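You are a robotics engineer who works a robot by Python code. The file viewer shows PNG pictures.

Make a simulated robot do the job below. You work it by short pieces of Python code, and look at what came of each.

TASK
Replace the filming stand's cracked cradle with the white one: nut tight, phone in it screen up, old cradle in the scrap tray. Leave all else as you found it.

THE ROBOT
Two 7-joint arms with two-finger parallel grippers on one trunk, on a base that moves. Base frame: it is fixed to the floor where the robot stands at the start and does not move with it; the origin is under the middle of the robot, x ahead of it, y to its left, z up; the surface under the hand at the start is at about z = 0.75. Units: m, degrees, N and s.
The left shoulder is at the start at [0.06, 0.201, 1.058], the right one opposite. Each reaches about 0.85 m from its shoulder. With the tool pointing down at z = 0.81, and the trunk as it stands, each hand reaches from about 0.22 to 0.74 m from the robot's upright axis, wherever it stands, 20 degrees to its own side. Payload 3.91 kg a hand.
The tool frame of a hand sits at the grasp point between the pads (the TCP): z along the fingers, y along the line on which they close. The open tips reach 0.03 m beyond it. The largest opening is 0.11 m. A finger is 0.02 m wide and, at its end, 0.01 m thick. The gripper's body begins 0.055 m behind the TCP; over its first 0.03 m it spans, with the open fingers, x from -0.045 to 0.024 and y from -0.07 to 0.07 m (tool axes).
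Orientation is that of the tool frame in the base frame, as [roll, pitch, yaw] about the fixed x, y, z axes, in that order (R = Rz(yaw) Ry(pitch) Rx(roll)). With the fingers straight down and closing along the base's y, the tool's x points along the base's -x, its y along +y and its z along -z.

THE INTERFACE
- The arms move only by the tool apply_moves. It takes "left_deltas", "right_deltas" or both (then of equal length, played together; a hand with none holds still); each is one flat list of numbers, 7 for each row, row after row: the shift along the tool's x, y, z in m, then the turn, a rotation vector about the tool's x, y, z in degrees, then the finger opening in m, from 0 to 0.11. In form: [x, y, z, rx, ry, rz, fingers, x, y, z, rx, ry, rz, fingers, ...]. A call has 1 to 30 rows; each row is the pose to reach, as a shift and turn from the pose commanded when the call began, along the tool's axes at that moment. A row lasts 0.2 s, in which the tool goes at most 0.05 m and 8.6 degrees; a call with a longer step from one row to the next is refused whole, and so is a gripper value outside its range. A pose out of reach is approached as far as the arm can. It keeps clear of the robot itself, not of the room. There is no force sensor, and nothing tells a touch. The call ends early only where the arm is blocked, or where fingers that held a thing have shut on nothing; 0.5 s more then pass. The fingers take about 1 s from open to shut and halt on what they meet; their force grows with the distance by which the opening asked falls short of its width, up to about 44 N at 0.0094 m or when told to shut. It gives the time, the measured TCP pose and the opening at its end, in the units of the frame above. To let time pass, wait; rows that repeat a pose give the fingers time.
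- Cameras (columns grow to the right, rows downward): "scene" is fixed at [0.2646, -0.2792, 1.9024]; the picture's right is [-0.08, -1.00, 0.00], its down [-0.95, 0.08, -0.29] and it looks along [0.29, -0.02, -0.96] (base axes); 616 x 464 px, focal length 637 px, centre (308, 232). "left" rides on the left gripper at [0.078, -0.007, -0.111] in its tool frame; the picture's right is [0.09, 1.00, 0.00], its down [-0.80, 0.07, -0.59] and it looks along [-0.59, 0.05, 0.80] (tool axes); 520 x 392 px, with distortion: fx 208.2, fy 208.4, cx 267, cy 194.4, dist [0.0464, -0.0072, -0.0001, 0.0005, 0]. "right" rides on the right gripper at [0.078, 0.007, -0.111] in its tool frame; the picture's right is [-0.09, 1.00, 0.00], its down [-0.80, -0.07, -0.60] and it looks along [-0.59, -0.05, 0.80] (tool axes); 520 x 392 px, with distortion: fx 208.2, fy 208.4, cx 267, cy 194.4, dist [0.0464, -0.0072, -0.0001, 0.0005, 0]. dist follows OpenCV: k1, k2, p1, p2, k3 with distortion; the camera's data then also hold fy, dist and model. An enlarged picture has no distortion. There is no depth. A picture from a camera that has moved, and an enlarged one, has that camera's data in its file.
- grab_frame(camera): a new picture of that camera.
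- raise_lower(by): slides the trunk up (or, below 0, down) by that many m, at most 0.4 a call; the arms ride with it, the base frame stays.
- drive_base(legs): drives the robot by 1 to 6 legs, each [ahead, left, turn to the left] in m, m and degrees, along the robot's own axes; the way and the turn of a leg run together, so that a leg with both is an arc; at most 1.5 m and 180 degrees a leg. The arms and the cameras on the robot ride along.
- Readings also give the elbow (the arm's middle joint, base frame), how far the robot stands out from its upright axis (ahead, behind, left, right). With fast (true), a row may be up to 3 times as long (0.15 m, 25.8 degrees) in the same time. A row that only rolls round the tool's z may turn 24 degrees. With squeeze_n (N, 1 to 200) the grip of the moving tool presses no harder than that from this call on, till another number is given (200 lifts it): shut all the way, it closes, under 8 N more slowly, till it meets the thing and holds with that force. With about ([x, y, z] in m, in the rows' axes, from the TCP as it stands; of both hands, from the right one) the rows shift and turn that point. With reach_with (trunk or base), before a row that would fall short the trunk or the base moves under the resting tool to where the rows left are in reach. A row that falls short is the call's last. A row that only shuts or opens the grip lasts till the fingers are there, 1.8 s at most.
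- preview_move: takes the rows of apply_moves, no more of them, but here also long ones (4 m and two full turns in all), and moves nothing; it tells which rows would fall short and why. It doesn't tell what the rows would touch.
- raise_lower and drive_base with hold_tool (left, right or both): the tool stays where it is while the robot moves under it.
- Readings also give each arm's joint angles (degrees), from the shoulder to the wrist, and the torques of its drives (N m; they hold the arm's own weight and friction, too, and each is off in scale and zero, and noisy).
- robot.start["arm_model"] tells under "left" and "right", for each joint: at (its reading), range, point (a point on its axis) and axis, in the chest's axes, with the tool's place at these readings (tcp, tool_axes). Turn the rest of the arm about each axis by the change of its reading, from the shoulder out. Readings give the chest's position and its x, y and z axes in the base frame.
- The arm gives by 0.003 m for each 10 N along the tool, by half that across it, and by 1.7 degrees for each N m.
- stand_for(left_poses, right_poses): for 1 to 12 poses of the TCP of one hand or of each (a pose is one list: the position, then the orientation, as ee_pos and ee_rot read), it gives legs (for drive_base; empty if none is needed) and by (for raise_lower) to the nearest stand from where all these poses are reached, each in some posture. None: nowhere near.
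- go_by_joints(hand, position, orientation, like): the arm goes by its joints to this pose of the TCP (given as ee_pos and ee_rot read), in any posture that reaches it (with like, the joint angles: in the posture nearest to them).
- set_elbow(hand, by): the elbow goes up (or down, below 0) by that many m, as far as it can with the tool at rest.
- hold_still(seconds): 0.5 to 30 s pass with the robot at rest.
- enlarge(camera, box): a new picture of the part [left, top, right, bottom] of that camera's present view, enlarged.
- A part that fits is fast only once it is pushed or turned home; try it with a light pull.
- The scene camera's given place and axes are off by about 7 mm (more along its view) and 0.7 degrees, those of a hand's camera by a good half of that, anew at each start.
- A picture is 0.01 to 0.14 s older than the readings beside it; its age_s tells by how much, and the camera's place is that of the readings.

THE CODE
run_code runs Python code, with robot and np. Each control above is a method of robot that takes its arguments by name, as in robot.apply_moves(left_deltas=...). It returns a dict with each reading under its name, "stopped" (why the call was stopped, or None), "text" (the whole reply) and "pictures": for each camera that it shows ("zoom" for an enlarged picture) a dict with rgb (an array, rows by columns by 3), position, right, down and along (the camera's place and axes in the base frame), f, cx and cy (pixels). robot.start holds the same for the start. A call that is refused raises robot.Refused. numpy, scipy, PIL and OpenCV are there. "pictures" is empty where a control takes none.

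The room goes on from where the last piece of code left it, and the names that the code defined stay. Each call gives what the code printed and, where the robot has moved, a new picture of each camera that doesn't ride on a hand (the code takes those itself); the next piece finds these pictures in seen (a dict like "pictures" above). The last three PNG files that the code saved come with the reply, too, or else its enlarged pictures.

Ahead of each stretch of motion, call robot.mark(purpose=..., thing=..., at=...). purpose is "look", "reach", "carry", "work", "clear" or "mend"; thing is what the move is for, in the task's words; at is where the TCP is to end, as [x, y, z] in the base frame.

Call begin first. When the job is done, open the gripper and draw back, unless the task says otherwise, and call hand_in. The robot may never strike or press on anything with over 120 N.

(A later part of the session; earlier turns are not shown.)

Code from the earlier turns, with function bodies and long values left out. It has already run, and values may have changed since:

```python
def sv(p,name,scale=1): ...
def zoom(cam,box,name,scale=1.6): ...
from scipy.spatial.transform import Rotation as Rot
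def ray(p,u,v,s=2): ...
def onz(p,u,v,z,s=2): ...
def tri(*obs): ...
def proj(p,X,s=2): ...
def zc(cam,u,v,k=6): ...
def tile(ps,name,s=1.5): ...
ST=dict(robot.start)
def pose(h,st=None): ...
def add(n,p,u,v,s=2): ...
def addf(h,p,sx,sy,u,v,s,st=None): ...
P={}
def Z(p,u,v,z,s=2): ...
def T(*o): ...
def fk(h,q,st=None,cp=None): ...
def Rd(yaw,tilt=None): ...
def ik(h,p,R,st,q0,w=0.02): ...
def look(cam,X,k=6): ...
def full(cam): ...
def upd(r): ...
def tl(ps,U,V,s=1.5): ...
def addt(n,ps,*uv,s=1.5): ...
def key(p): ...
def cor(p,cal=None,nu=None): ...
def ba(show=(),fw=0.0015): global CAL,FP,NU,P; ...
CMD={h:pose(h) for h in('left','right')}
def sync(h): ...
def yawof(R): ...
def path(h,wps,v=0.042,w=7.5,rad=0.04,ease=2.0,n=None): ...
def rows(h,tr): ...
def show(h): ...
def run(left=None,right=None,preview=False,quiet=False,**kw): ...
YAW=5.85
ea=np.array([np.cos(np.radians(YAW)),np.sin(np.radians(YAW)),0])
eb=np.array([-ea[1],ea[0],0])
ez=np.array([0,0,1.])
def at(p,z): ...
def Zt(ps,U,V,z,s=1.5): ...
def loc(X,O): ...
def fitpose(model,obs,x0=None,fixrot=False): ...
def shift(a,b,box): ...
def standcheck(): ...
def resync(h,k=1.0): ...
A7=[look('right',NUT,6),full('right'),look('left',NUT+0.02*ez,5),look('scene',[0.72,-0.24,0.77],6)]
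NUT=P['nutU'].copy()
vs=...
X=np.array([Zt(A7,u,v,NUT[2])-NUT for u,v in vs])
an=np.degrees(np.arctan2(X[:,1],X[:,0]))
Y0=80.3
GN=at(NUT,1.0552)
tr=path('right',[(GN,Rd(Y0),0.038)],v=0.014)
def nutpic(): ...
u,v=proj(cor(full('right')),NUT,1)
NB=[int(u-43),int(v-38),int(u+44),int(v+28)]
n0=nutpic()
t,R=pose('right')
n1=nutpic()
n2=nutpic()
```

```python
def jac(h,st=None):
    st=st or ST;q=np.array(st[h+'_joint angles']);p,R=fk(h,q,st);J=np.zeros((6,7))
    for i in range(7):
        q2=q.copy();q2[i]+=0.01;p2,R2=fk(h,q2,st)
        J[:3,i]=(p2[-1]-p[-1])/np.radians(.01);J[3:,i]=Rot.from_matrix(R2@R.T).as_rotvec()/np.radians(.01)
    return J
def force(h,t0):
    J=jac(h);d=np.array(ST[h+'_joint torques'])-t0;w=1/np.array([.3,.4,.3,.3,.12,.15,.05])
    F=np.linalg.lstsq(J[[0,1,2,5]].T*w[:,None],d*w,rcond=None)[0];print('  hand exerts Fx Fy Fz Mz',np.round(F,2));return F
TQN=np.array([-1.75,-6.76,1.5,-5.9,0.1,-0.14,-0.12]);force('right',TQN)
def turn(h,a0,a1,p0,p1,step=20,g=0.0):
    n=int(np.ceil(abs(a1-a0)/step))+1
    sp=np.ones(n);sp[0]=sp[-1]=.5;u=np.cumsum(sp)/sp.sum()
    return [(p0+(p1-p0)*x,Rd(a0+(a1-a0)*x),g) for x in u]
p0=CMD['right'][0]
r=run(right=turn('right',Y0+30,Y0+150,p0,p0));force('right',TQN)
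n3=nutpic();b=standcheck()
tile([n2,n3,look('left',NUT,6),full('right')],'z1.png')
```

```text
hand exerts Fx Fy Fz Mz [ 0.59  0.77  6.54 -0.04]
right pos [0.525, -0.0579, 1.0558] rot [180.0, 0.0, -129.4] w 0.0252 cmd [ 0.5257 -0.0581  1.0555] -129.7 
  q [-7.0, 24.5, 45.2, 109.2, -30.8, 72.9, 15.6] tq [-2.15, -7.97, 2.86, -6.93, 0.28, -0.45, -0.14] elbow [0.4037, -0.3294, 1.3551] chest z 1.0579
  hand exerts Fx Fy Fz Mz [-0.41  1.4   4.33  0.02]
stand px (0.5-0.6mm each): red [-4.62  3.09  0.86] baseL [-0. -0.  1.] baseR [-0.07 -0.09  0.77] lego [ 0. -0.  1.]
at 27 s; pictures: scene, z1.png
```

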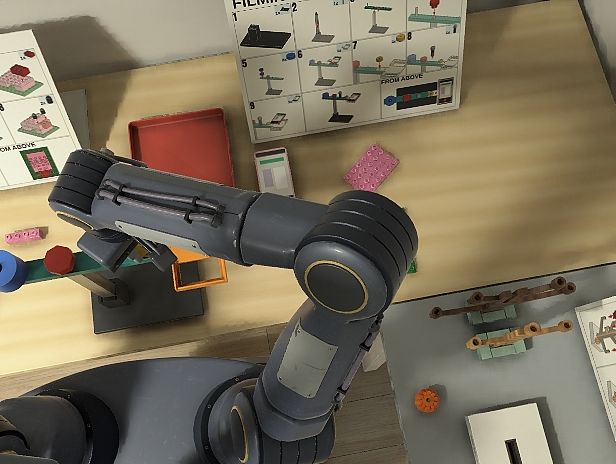

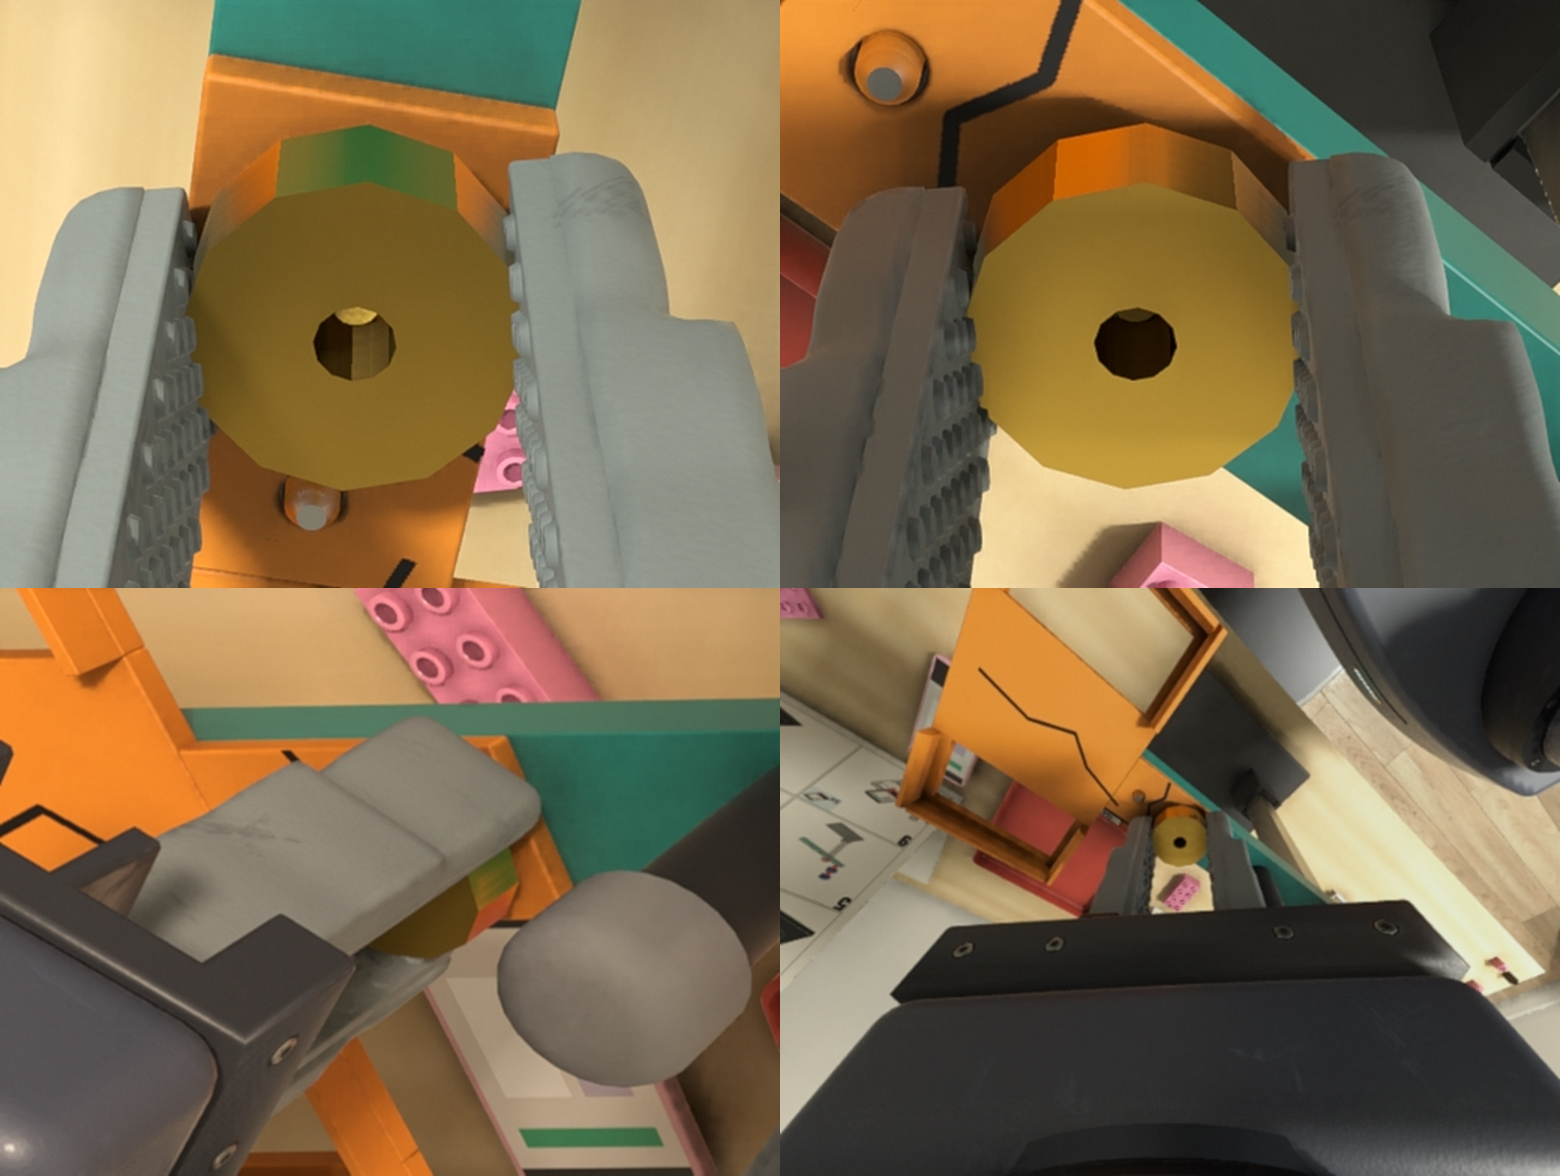

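```python
p0=CMD['right'][0]
tr=turn('right',Y0+150,Y0+315,p0,p0+0.0003*ez,step=22)
run(right=tr,preview=True)
r=run(right=tr);force('right',TQN)
n4=nutpic();b=standcheck()
tile([n1,n4,look('left',NUT,6),full('right')],'z1.png')
```

```text
9 every row is in reach
right pos [0.5241, -0.0583, 1.0562] rot [179.9, 0.3, 35.5] w 0.025 cmd [ 0.5257 -0.0581  1.0558] 35.3 
  q [11.8, 46.6, 80.8, 108.9, -50.7, 90.9, -129.2] tq [-2.66, -9.39, 4.38, -5.63, 0.02, -0.73, -0.16] elbow [0.5038, -0.3689, 1.2586] chest z 1.0574
  hand exerts Fx Fy Fz Mz [-0.88  1.64  7.25  0.07]
stand px (0.5-0.6mm each): red [-4.36  2.08  0.86] baseL [-0. -0.  1.] baseR [-0.08 -0.09  0.76] lego [ 0. -0.  1.]
at 29 s; pictures: scene, z1.png
```

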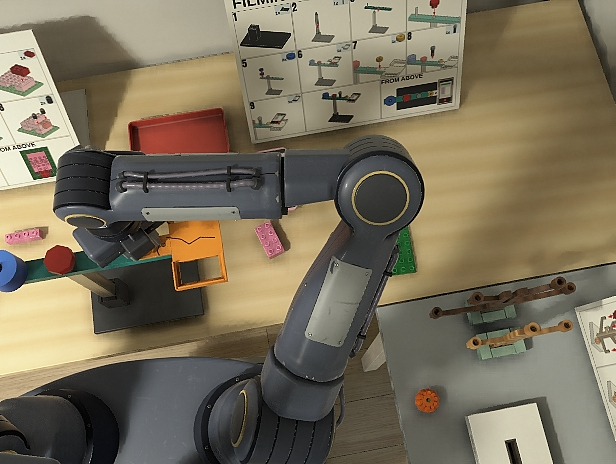

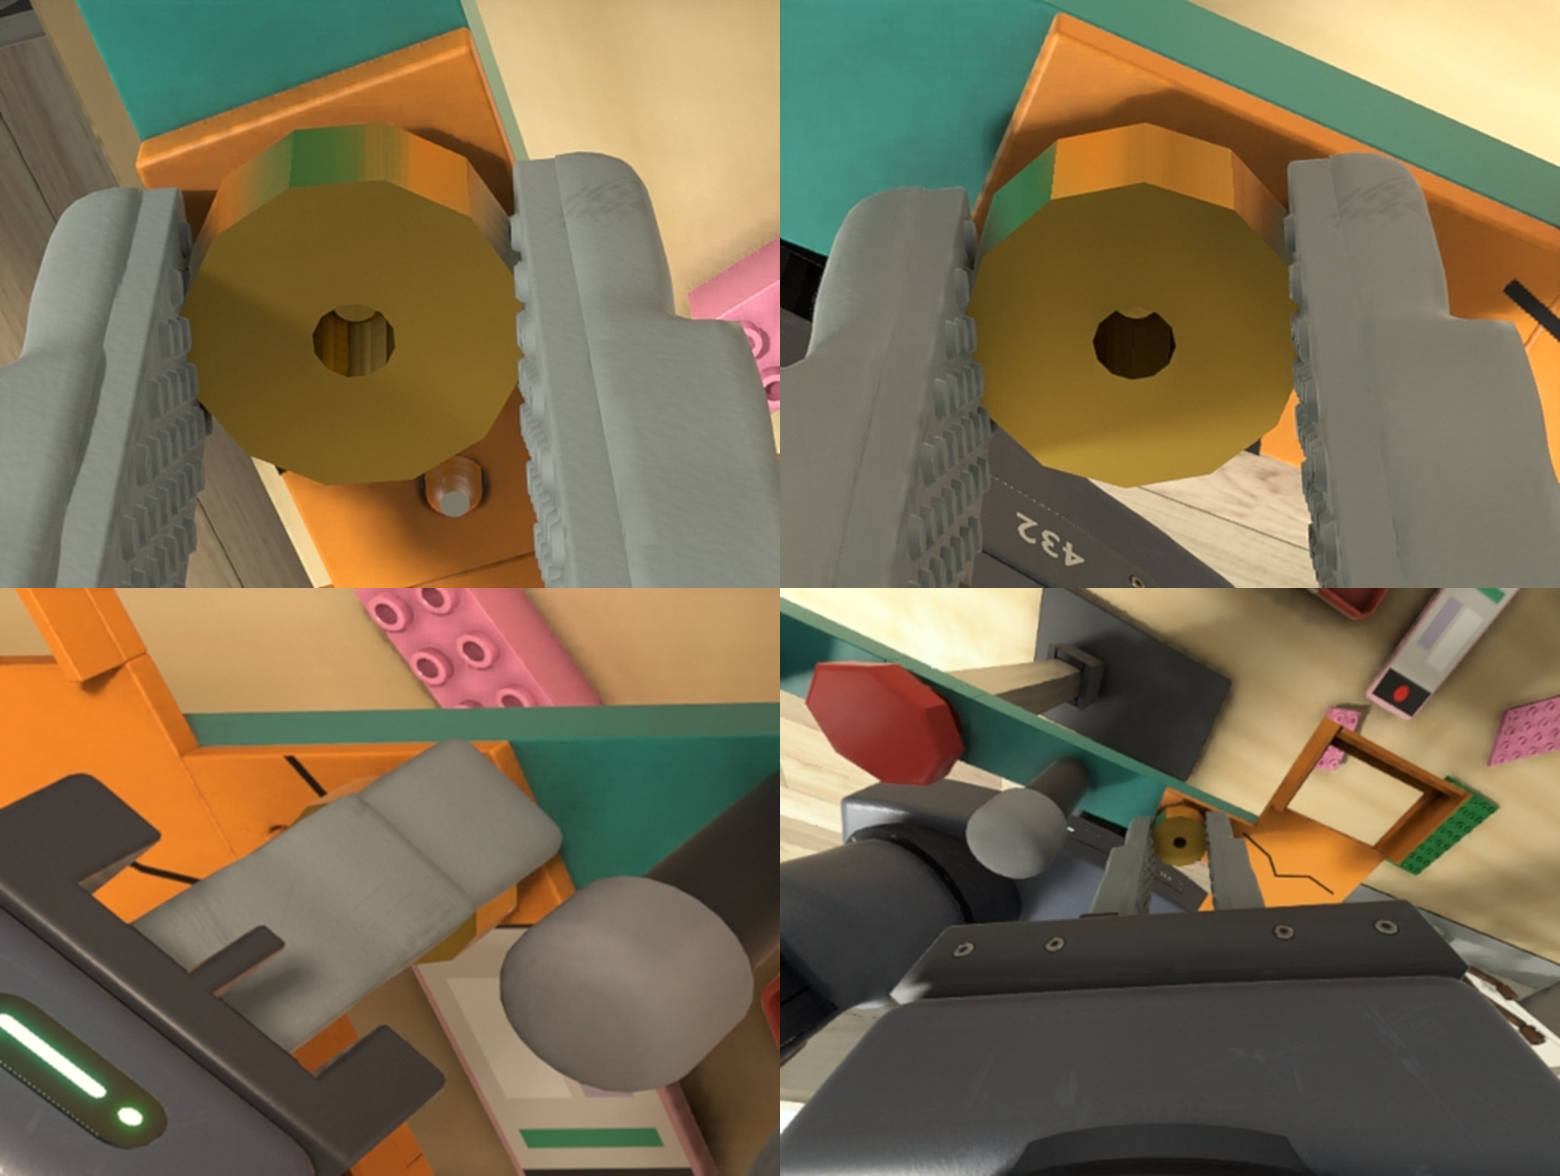

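```python
p0=CMD['right'][0]
r=run(right=[(p0,Rd(Y0+330),0.0)]);E1=nutpic();standcheck();TQ1=np.array(ST['right_joint torques'])
r=run(right=[(p0,Rd(Y0+330),0.038)]);E1o=nutpic();standcheck();TQE=np.array(ST['right_joint torques']);force('right',TQ1)
p1=at(p0,1.0553)
r=run(right=turn('right',Y0+330,Y0,p0,p1,step=23.6,g=0.038));S2o=nutpic();standcheck()
tile([E1,E1o,n0,S2o],'z1.png')
```

```text
right pos [0.5241, -0.0585, 1.0561] rot [-180.0, 0.4, 50.3] w 0.025 cmd [ 0.5257 -0.0581  1.0558] 50.3 
  q [12.4, 49.1, 83.2, 108.9, -52.4, 93.0, -142.3] tq [-2.85, -9.32, 4.02, -4.44, 0.06, -0.79, -0.11] elbow [0.5106, -0.3698, 1.2462] chest z 1.0574
stand px (0.5-0.6mm each): red [-4.22  1.83  0.86] baseL [-0. -0.  1.] baseR [-0.08 -0.1   0.76] lego [ 0. -0.  1.]
right pos [0.5257, -0.0571, 1.0553] rot [180.0, -0.2, 50.3] w 0.0379 cmd [ 0.5257 -0.0581  1.0558] 50.3 
  q [12.4, 49.0, 83.3, 109.1, -52.6, 92.6, -142.2] tq [-2.38, -8.67, 3.43, -4.0, 0.02, -0.08, -0.16] elbow [0.5135, -0.3664, 1.2484] chest z 1.0574
stand px (0.5-0.6mm each): red [-3.94  1.63  0.81] baseL [-0. -0.  1.] baseR [-0.08 -0.09  0.77] lego [ 0. -0.  1.]
  hand exerts Fx Fy Fz Mz [-0.03 -2.76 -1.27  0.06]
right pos [0.5233, -0.0563, 1.0561] rot [179.9, -0.1, 80.1] w 0.0379 cmd [ 0.5257 -0.0581  1.0553] 80.3 
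  q [-29.9, 19.3, 16.2, 109.2, -20.8, 68.2, 156.2] tq [-1.65, -6.47, 1.1, -5.49, -0.02, -0.23, -0.15] elbow [0.3611, -0.2951, 1.3741] chest z 1.0577
stand px (0.5-0.6mm each): red [-3.93  1.62  0.83] baseL [-0. -0.  1.] baseR [-0.08 -0.09  0.76] lego [ 0. -0.  1.]
at 34 s; pictures: scene, z1.png
```

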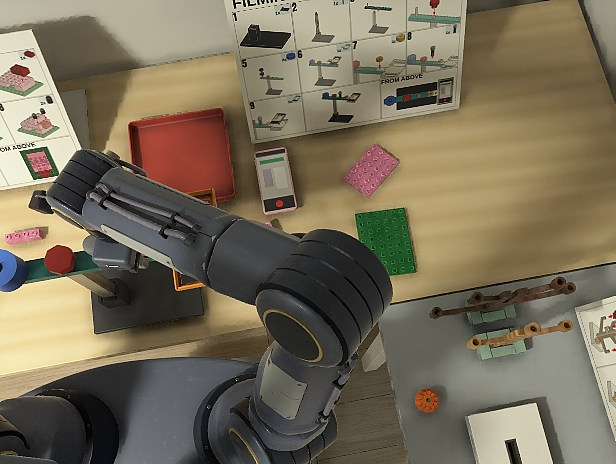

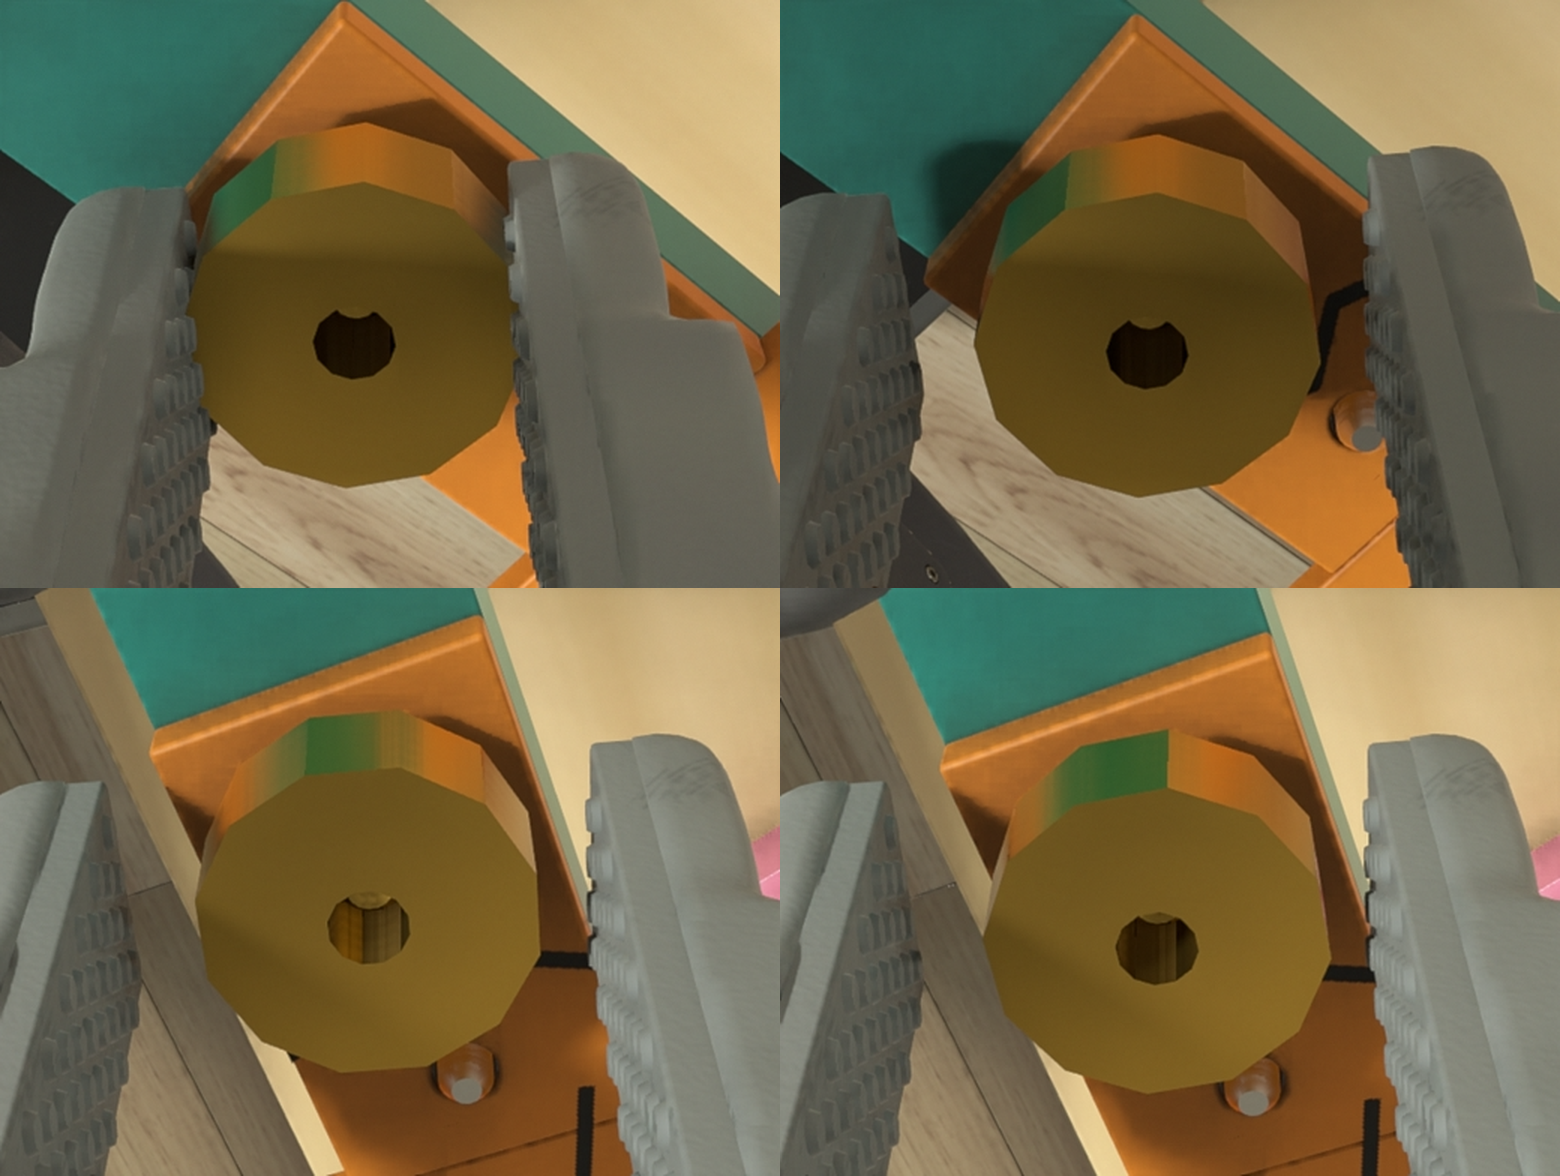

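```python
p0=CMD['right'][0];p1=p0+[0.0014,-0.0017,0]
r=run(right=[(p1,Rd(Y0),0.034),(p1,Rd(Y0),0.0)]);S2=nutpic();standcheck()
p2=at(p0+[0.0003,-0.0007,0],1.0577)
r=run(right=turn('right',Y0,Y0+330,p1,p2,step=22.5));force('right',TQE)
E2=nutpic();standcheck()
tile([S2,E2,E1,look('left',NUT,6)],'z1.png')
```

```text
right pos [0.5262, -0.0582, 1.0545] rot [179.7, 0.0, 80.5] w 0.0266 cmd [ 0.5271 -0.0598  1.0553] 80.3 
  q [-29.6, 19.3, 16.2, 109.2, -20.9, 68.3, 155.5] tq [-1.86, -6.27, 1.59, -6.38, 0.14, -0.25, -0.12] elbow [0.3601, -0.2984, 1.3767] chest z 1.0577
stand px (0.5-0.6mm each): red [-4.21  1.12  0.87] baseL [-0.01 -0.    1.  ] baseR [-0.08 -0.1   0.76] lego [ 0. -0.  1.]
right pos [0.5262, -0.0594, 1.0569] rot [-179.9, 0.1, 50.4] w 0.0262 cmd [ 0.526  -0.0588  1.0577] 50.3 
  q [12.5, 48.8, 83.1, 109.1, -52.4, 92.6, -142.5] tq [-3.28, -9.66, 4.26, -5.42, 0.03, -0.24, -0.13] elbow [0.5127, -0.3698, 1.251] chest z 1.0588
  hand exerts Fx Fy Fz Mz [ 0.23  1.04  4.83 -0.04]
stand px (0.5-0.6mm each): red [-5.01  0.56  0.81] baseL [ 0. -0.  1.] baseR [-0.08 -0.11  0.77] lego [ 0. -0.  1.]
at 39 s; pictures: scene, z1.png
```

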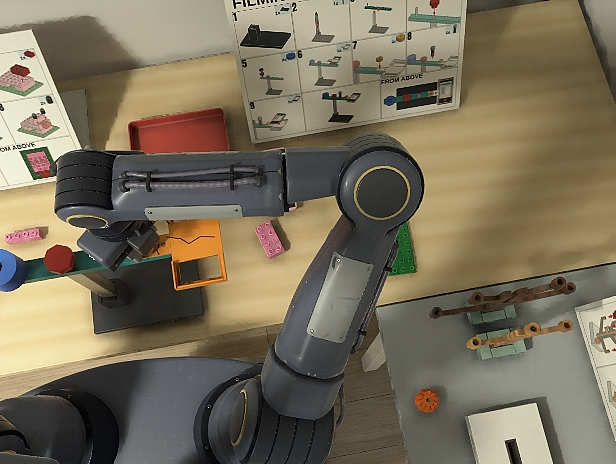

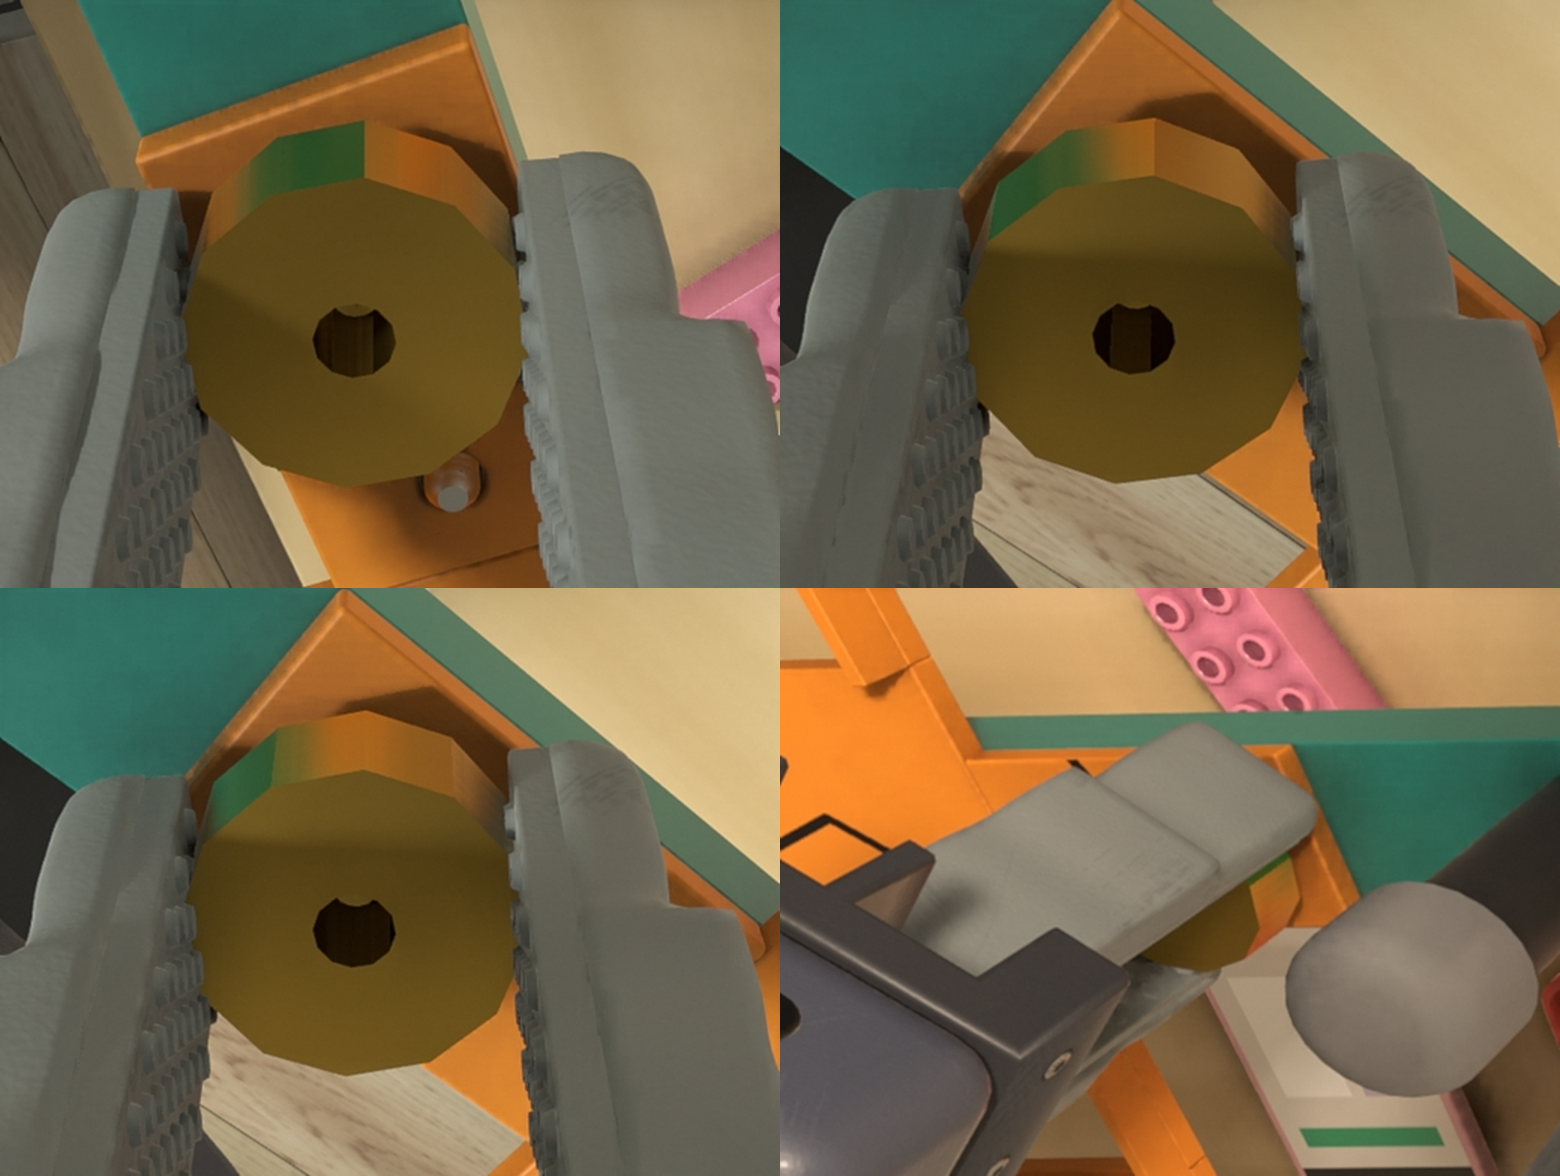

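```python
AX=np.array([0.5257,-0.0582,0])
def unstroke(zg,rise=0.0019):
    p0=CMD['right'][0]
    run(right=[(p0,Rd(Y0+330),0.038)],quiet=True);print('open',ST['right_ee_pos'],ST['right_joint torques']);eo=nutpic()
    p1=at(AX+[0.0012,-0.0012,0],zg)
    run(right=turn('right',Y0+330,Y0,p0,p1,step=23.6,g=0.038),quiet=True);print('back',ST['right_ee_pos'])
    e=at(AX,zg)-pose('right')[0];p1=p1+0.6*e*(np.abs(e)>0.0008)
    run(right=[(p1,Rd(Y0),0.034),(p1,Rd(Y0),0.0)] if np.abs(e).max()>0.0008 else [(p1,Rd(Y0),0.0)],quiet=True);s=nutpic();print('shut',ST['right_ee_pos'],ST['right_gripper_width'])
    p2=at(AX+[0.0002,-0.0003,0],ST['right_ee_pos'][2]+0.0006+rise)
    run(right=turn('right',Y0,Y0+330,p1,p2,step=22.5));force('right',TQE)
    en=nutpic();standcheck();return eo,s,en
eo,S3,E3=unstroke(1.0558)
tile([S3,E3,E2,eo],'z1.png')
```

```text
open [0.5263, -0.0584, 1.0587] [-2.38, -8.86, 3.49, -3.73, 0.04, -0.13, -0.12]
back [0.527, -0.0587, 1.0554]
shut [0.5259, -0.0579, 1.0565] 0.0267
right pos [0.5252, -0.0577, 1.0581] rot [179.9, -0.1, 50.0] w 0.0268 cmd [ 0.5259 -0.0585  1.059 ] 50.3 
  q [12.5, 48.7, 83.3, 109.1, -52.3, 92.6, -142.3] tq [-3.21, -9.62, 4.15, -5.34, 0.13, -0.17, -0.18] elbow [0.5138, -0.3701, 1.2494] chest z 1.0584
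  hand exerts Fx Fy Fz Mz [-0.1   0.64  4.66  0.01]
stand px (0.5-0.6mm each): red [-4.65  1.56  0.78] baseL [ 0. -0.  1.] baseR [-0.08 -0.11  0.77] lego [ 0. -0.  1.]
at 49 s; pictures: scene, z1.png
```

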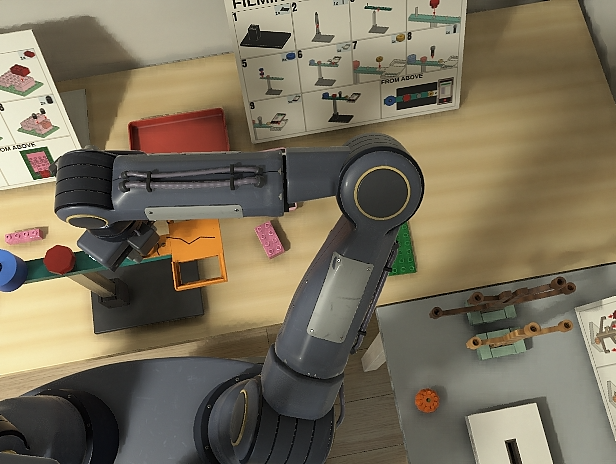

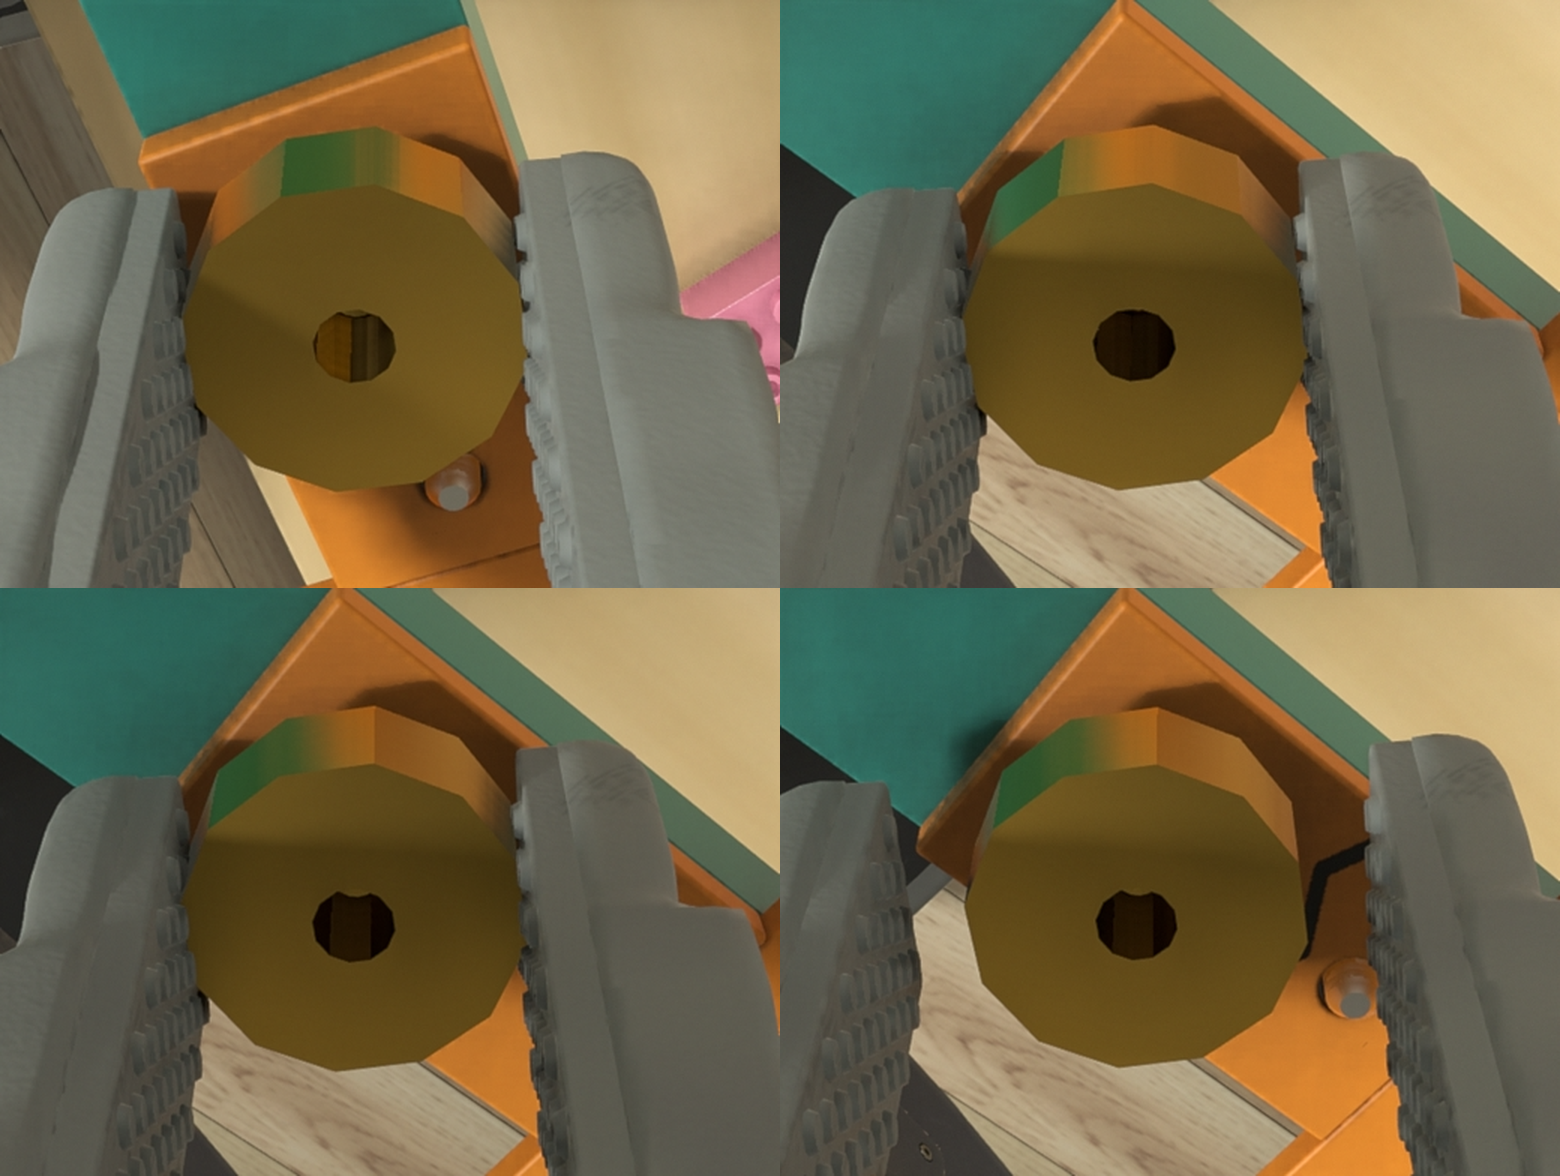

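```python
eo,S4,E4=unstroke(1.0567)
tile([S4,E4,E3,eo],'z1.png')
```

```text
open [0.5259, -0.0584, 1.0588] [-2.35, -9.08, 3.59, -3.78, 0.03, -0.22, -0.1]
back [0.5258, -0.06, 1.0568]
shut [0.5257, -0.0574, 1.0564] 0.025
right pos [0.5257, -0.0579, 1.0574] rot [-180.0, 0.1, 50.4] w 0.025 cmd [ 0.5259 -0.0585  1.0589] 50.3 
  q [12.6, 48.4, 83.0, 108.9, -52.0, 92.5, -142.9] tq [-2.28, -9.84, 4.39, -4.83, -0.17, 0.38, -0.1] elbow [0.5107, -0.3706, 1.2494] chest z 1.0572
  hand exerts Fx Fy Fz Mz [ 0.57 -2.09  5.28 -0.05]
stand px (0.5-0.6mm each): red [-3.75  1.42  0.8 ] baseL [ 0.01 -0.01  1.  ] baseR [-0.08 -0.09  0.77] lego [ 0. -0.  1.]
at 58 s; pictures: scene, z1.png
```

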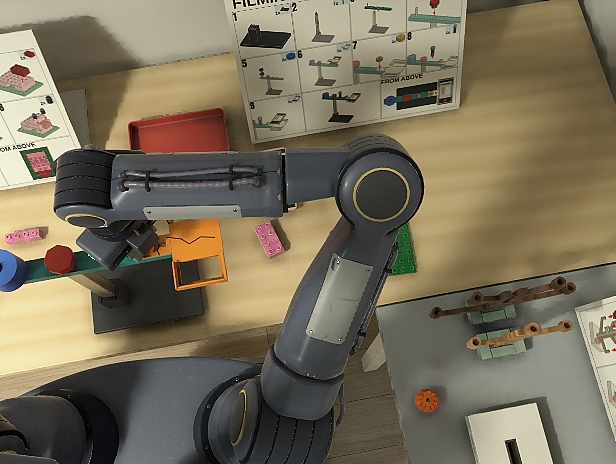

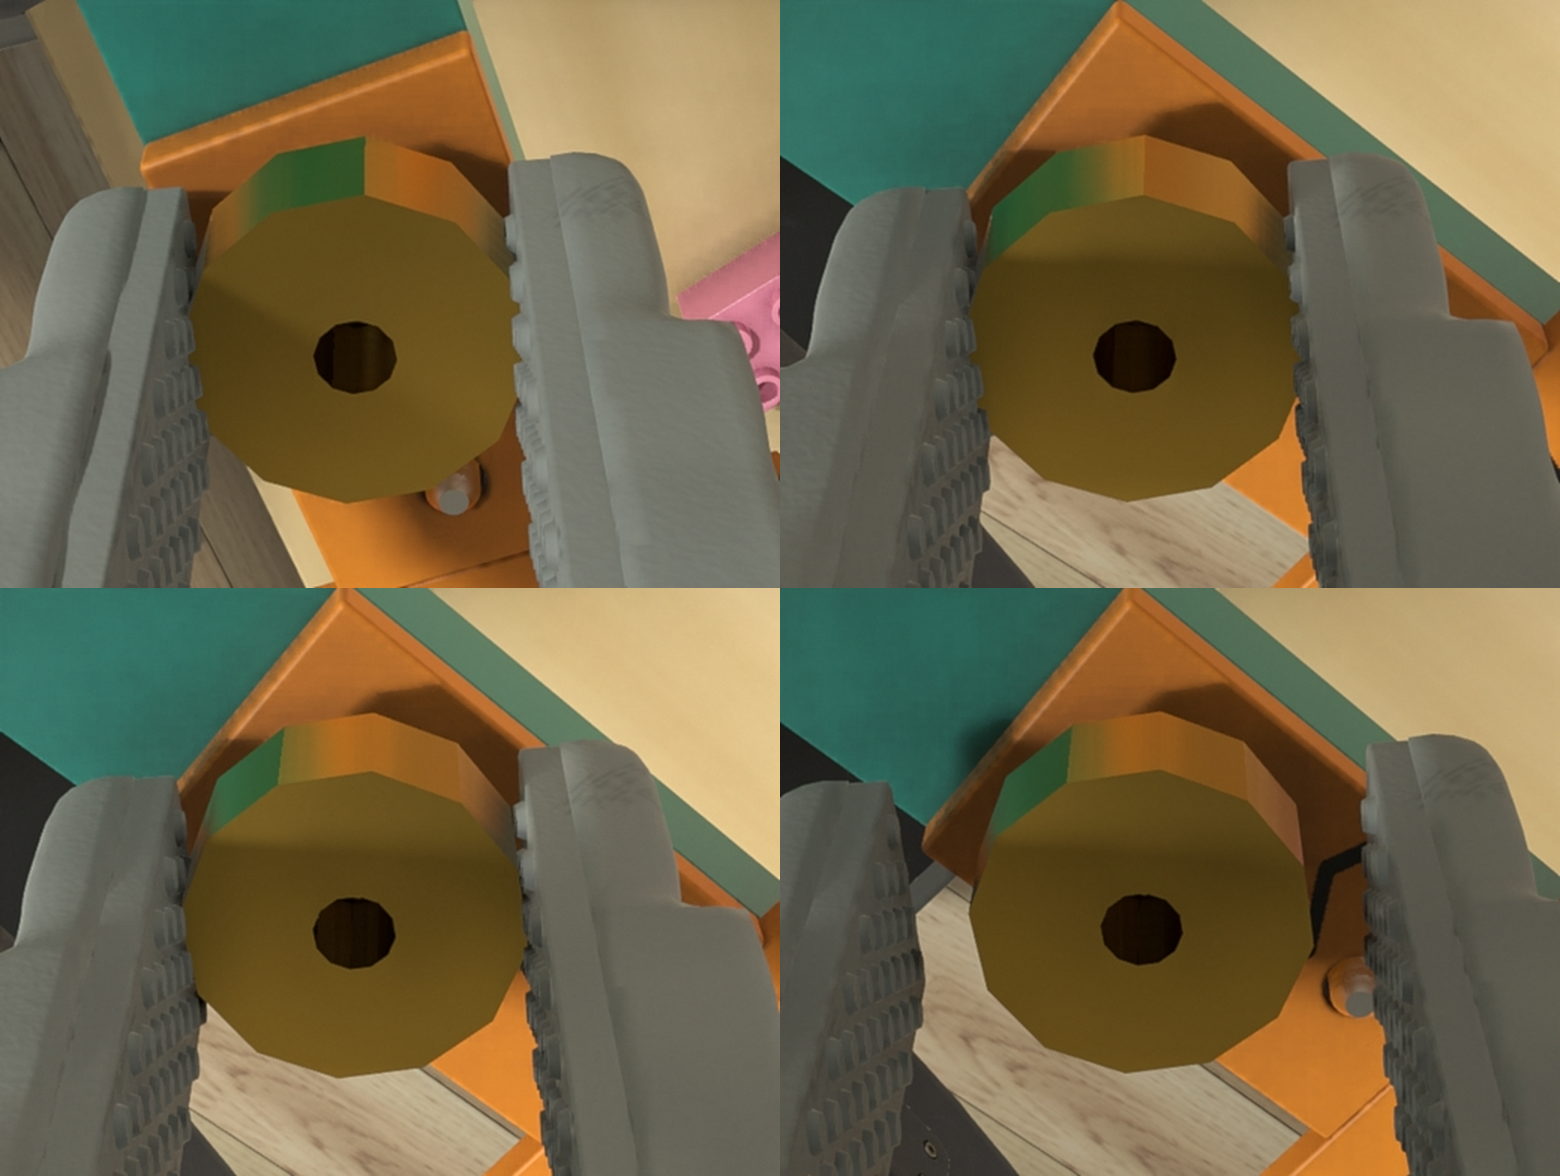

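```python
eo,S5,E5=unstroke(1.0578)
tile([S5,E5,E4,eo],'z1.png')
```

```text
open [0.5265, -0.0589, 1.0593] [-2.27, -8.55, 3.37, -4.26, -0.03, -0.24, -0.15]
back [0.526, -0.0566, 1.0575]
shut [0.5269, -0.0588, 1.0569] 0.0265
right pos [0.5255, -0.0575, 1.0584] rot [-179.8, 0.1, 50.6] w 0.0265 cmd [ 0.5259 -0.0585  1.0594] 50.3 
  q [12.2, 47.9, 82.5, 108.5, -51.5, 92.4, -143.5] tq [-2.68, -8.83, 3.62, -4.5, 0.02, -0.53, -0.13] elbow [0.5107, -0.3666, 1.2506] chest z 1.0587
  hand exerts Fx Fy Fz Mz [ 0.35  1.92  0.43 -0.04]
stand px (0.5-0.6mm each): red [-4.31  0.28  0.82] baseL [ 0.01 -0.01  1.  ] baseR [-0.07 -0.11  0.77] lego [ 0. -0.  1.]
at 67 s; pictures: scene, z1.png
```

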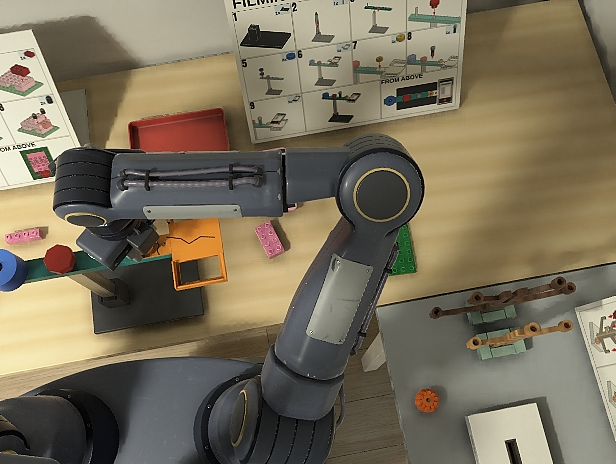

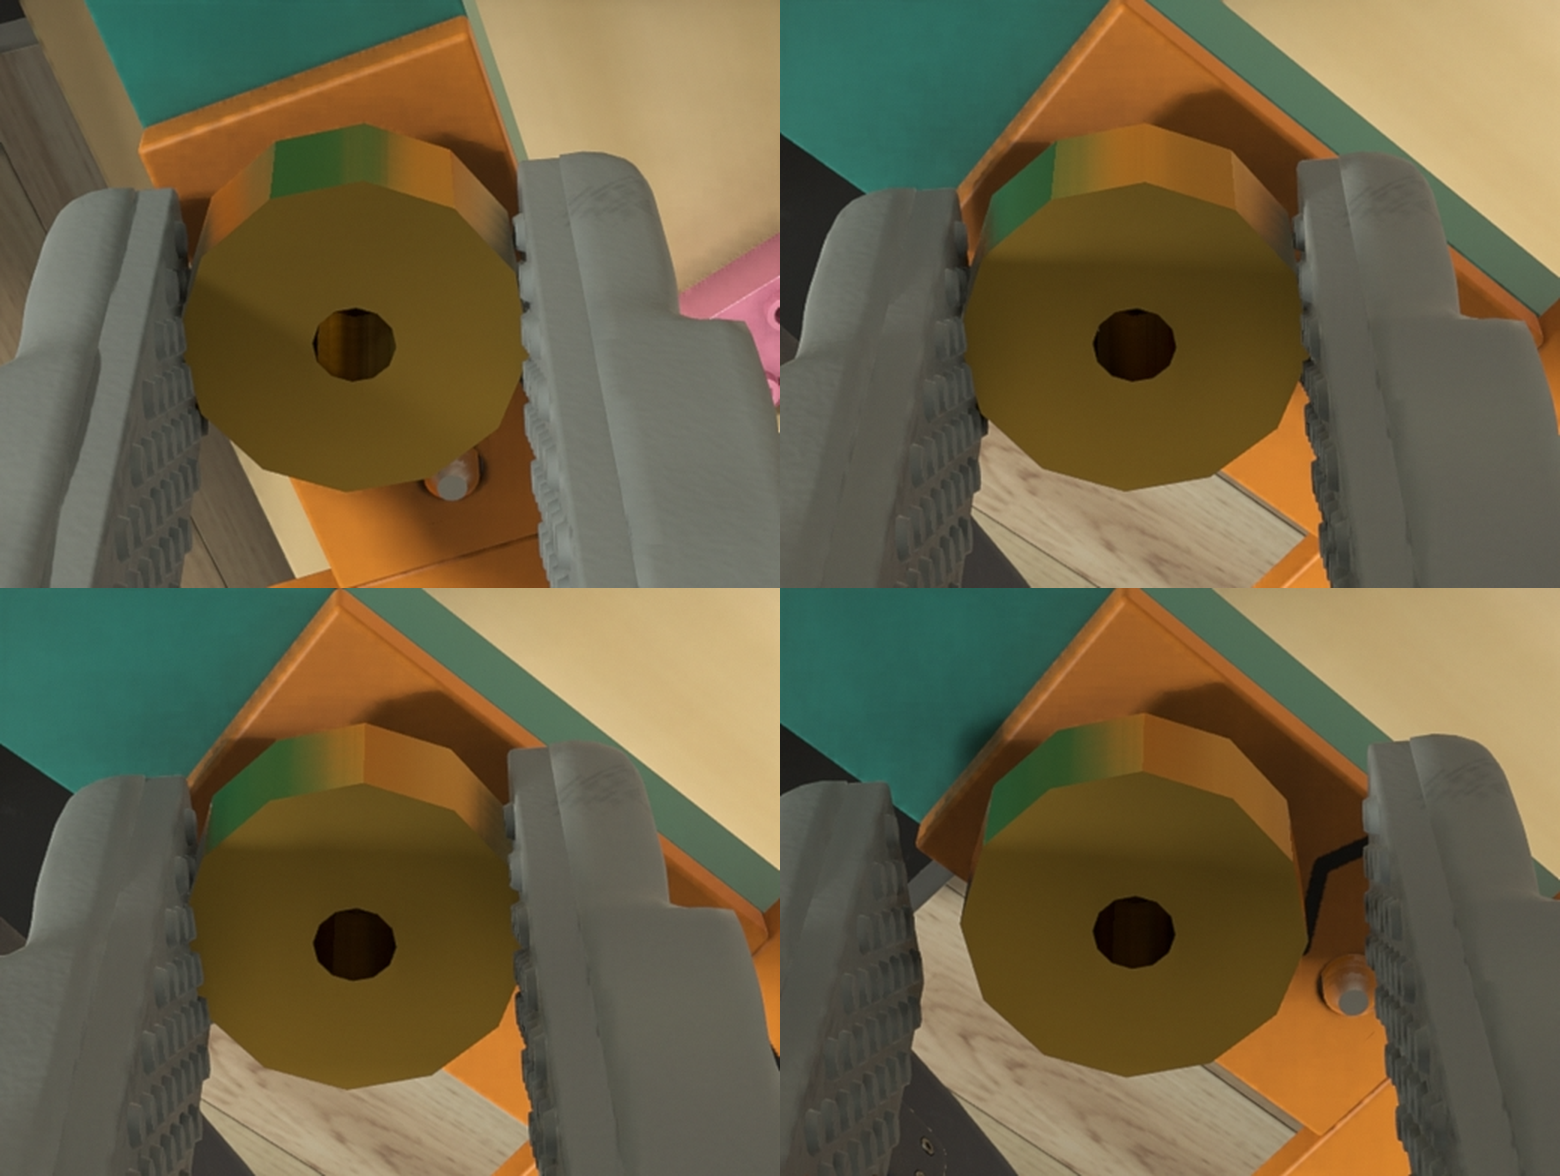

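```python
p0,R0=CMD['right']
r=run(right=[(p0+0.0016*ez,R0,0.0)]);force('right',TQE);standcheck()
E5b=nutpic();print('tab',shift(E5,E5b,(300,330,370,378)),shift(E5,E5b,(150,14,300,70)),'nut',shift(E5,E5b,(195,195,280,265)))
tile([E5,E5b],'z1.png')
```

```text
right pos [0.5252, -0.0565, 1.0616] rot [-180.0, 0.1, 50.5] w 0.0265 cmd [ 0.5259 -0.0585  1.061 ] 50.3 
  q [12.1, 47.7, 82.6, 108.5, -51.3, 92.4, -143.3] tq [-2.99, -9.15, 3.84, -4.34, 0.16, -0.42, -0.1] elbow [0.5053, -0.3694, 1.2542] chest z 1.0587
  hand exerts Fx Fy Fz Mz [-0.56  1.53  1.44 -0.06]
stand px (0.5-0.6mm each): red [-4.37  0.22  0.82] baseL [ 0.01 -0.01  1.  ] baseR [-0.07 -0.13  0.77] lego [ 0. -0.  1.]
tab [-0.1   0.15  0.46] [ 1.28 -1.76  0.9 ] nut [ 0.04 -0.01  0.99]
at 67 s; pictures: scene, z1.png
```

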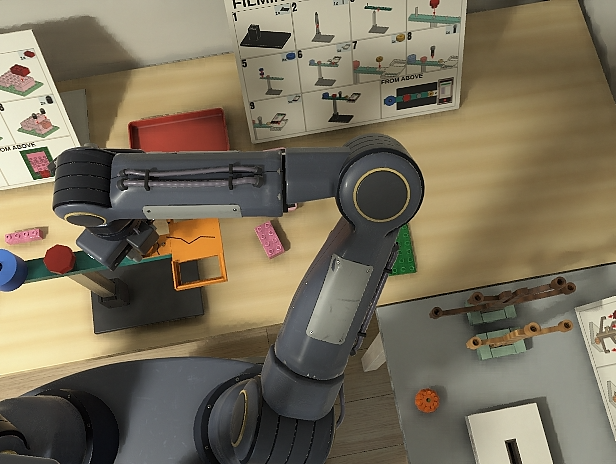

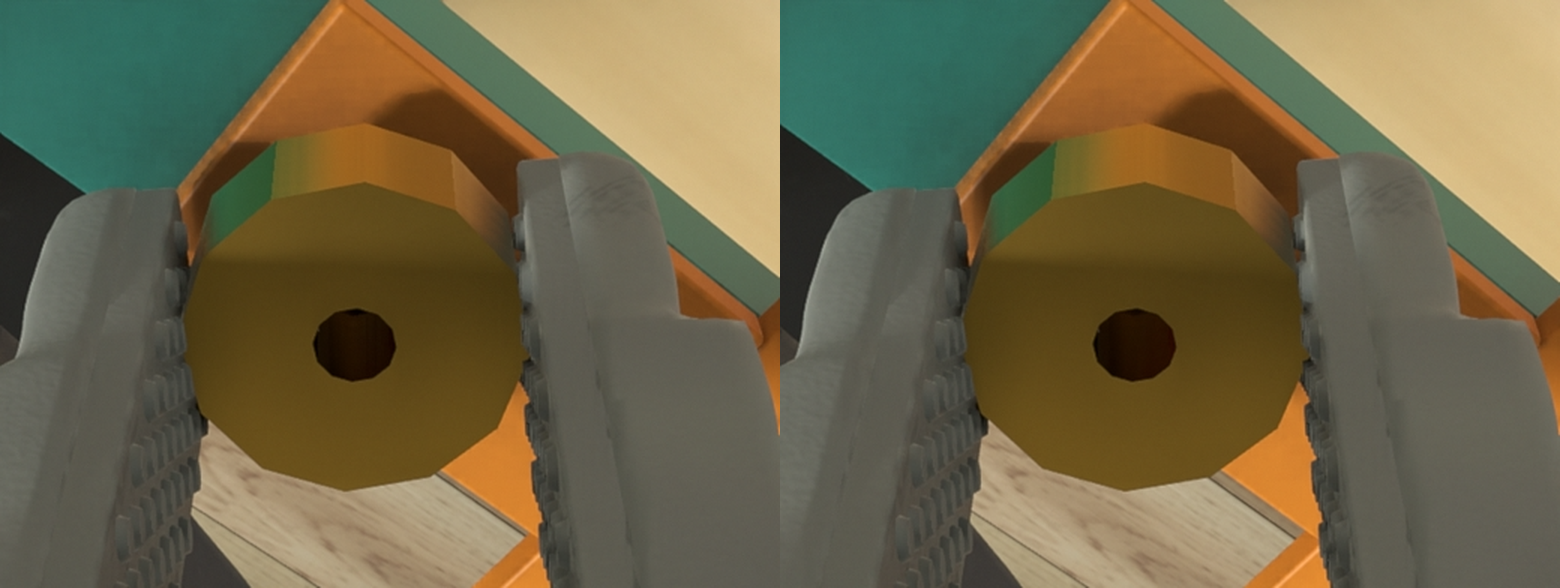

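```python
p0,R0=CMD['right'];NUT_FREE=(p0.copy(),R0.copy())
SB=np.array([0.57,-0.38,1.14])
tr=path('right',[(p0+0.02*ez,None,None)],v=0.01,ease=1.2)
c=CMD['right'];CMD['right']=tr[-1][:2]
tr+=path('right',[(at(p0,1.125),Rd(Y0+325),None),(SB,Rd(328),None)],rad=0.03,v=0.04,ease=2);CMD['right']=c
sync('left')
CC=at(np.array([0.5257,-0.0578,0])-0.0725*eb,1.02);GO=at(CC-0.05*ea,1.0475)
tl_=path('left',[(at(GO,1.15)+[0,0.01,0],Rd(180+YAW),0.092),(at(GO,1.085),None,None)],rad=0.05,v=0.04)
tl_=[(CMD['left'][0],CMD['left'][1],0.11)]*5+tl_
print(len(tr),len(tl_),[round(float(np.linalg.norm(a[0]-tr[min(i,len(tr)-1)][0])),2) for i,a in enumerate(tl_)])
run(tl_,tr,preview=True)
```

```text
16 16 [0.27, 0.27, 0.27, 0.26, 0.26, 0.27, 0.27, 0.26, 0.26, 0.25, 0.24, 0.24, 0.23, 0.23, 0.25, 0.27]
16 every row is in reach
at 67 s; pictures: scene
```

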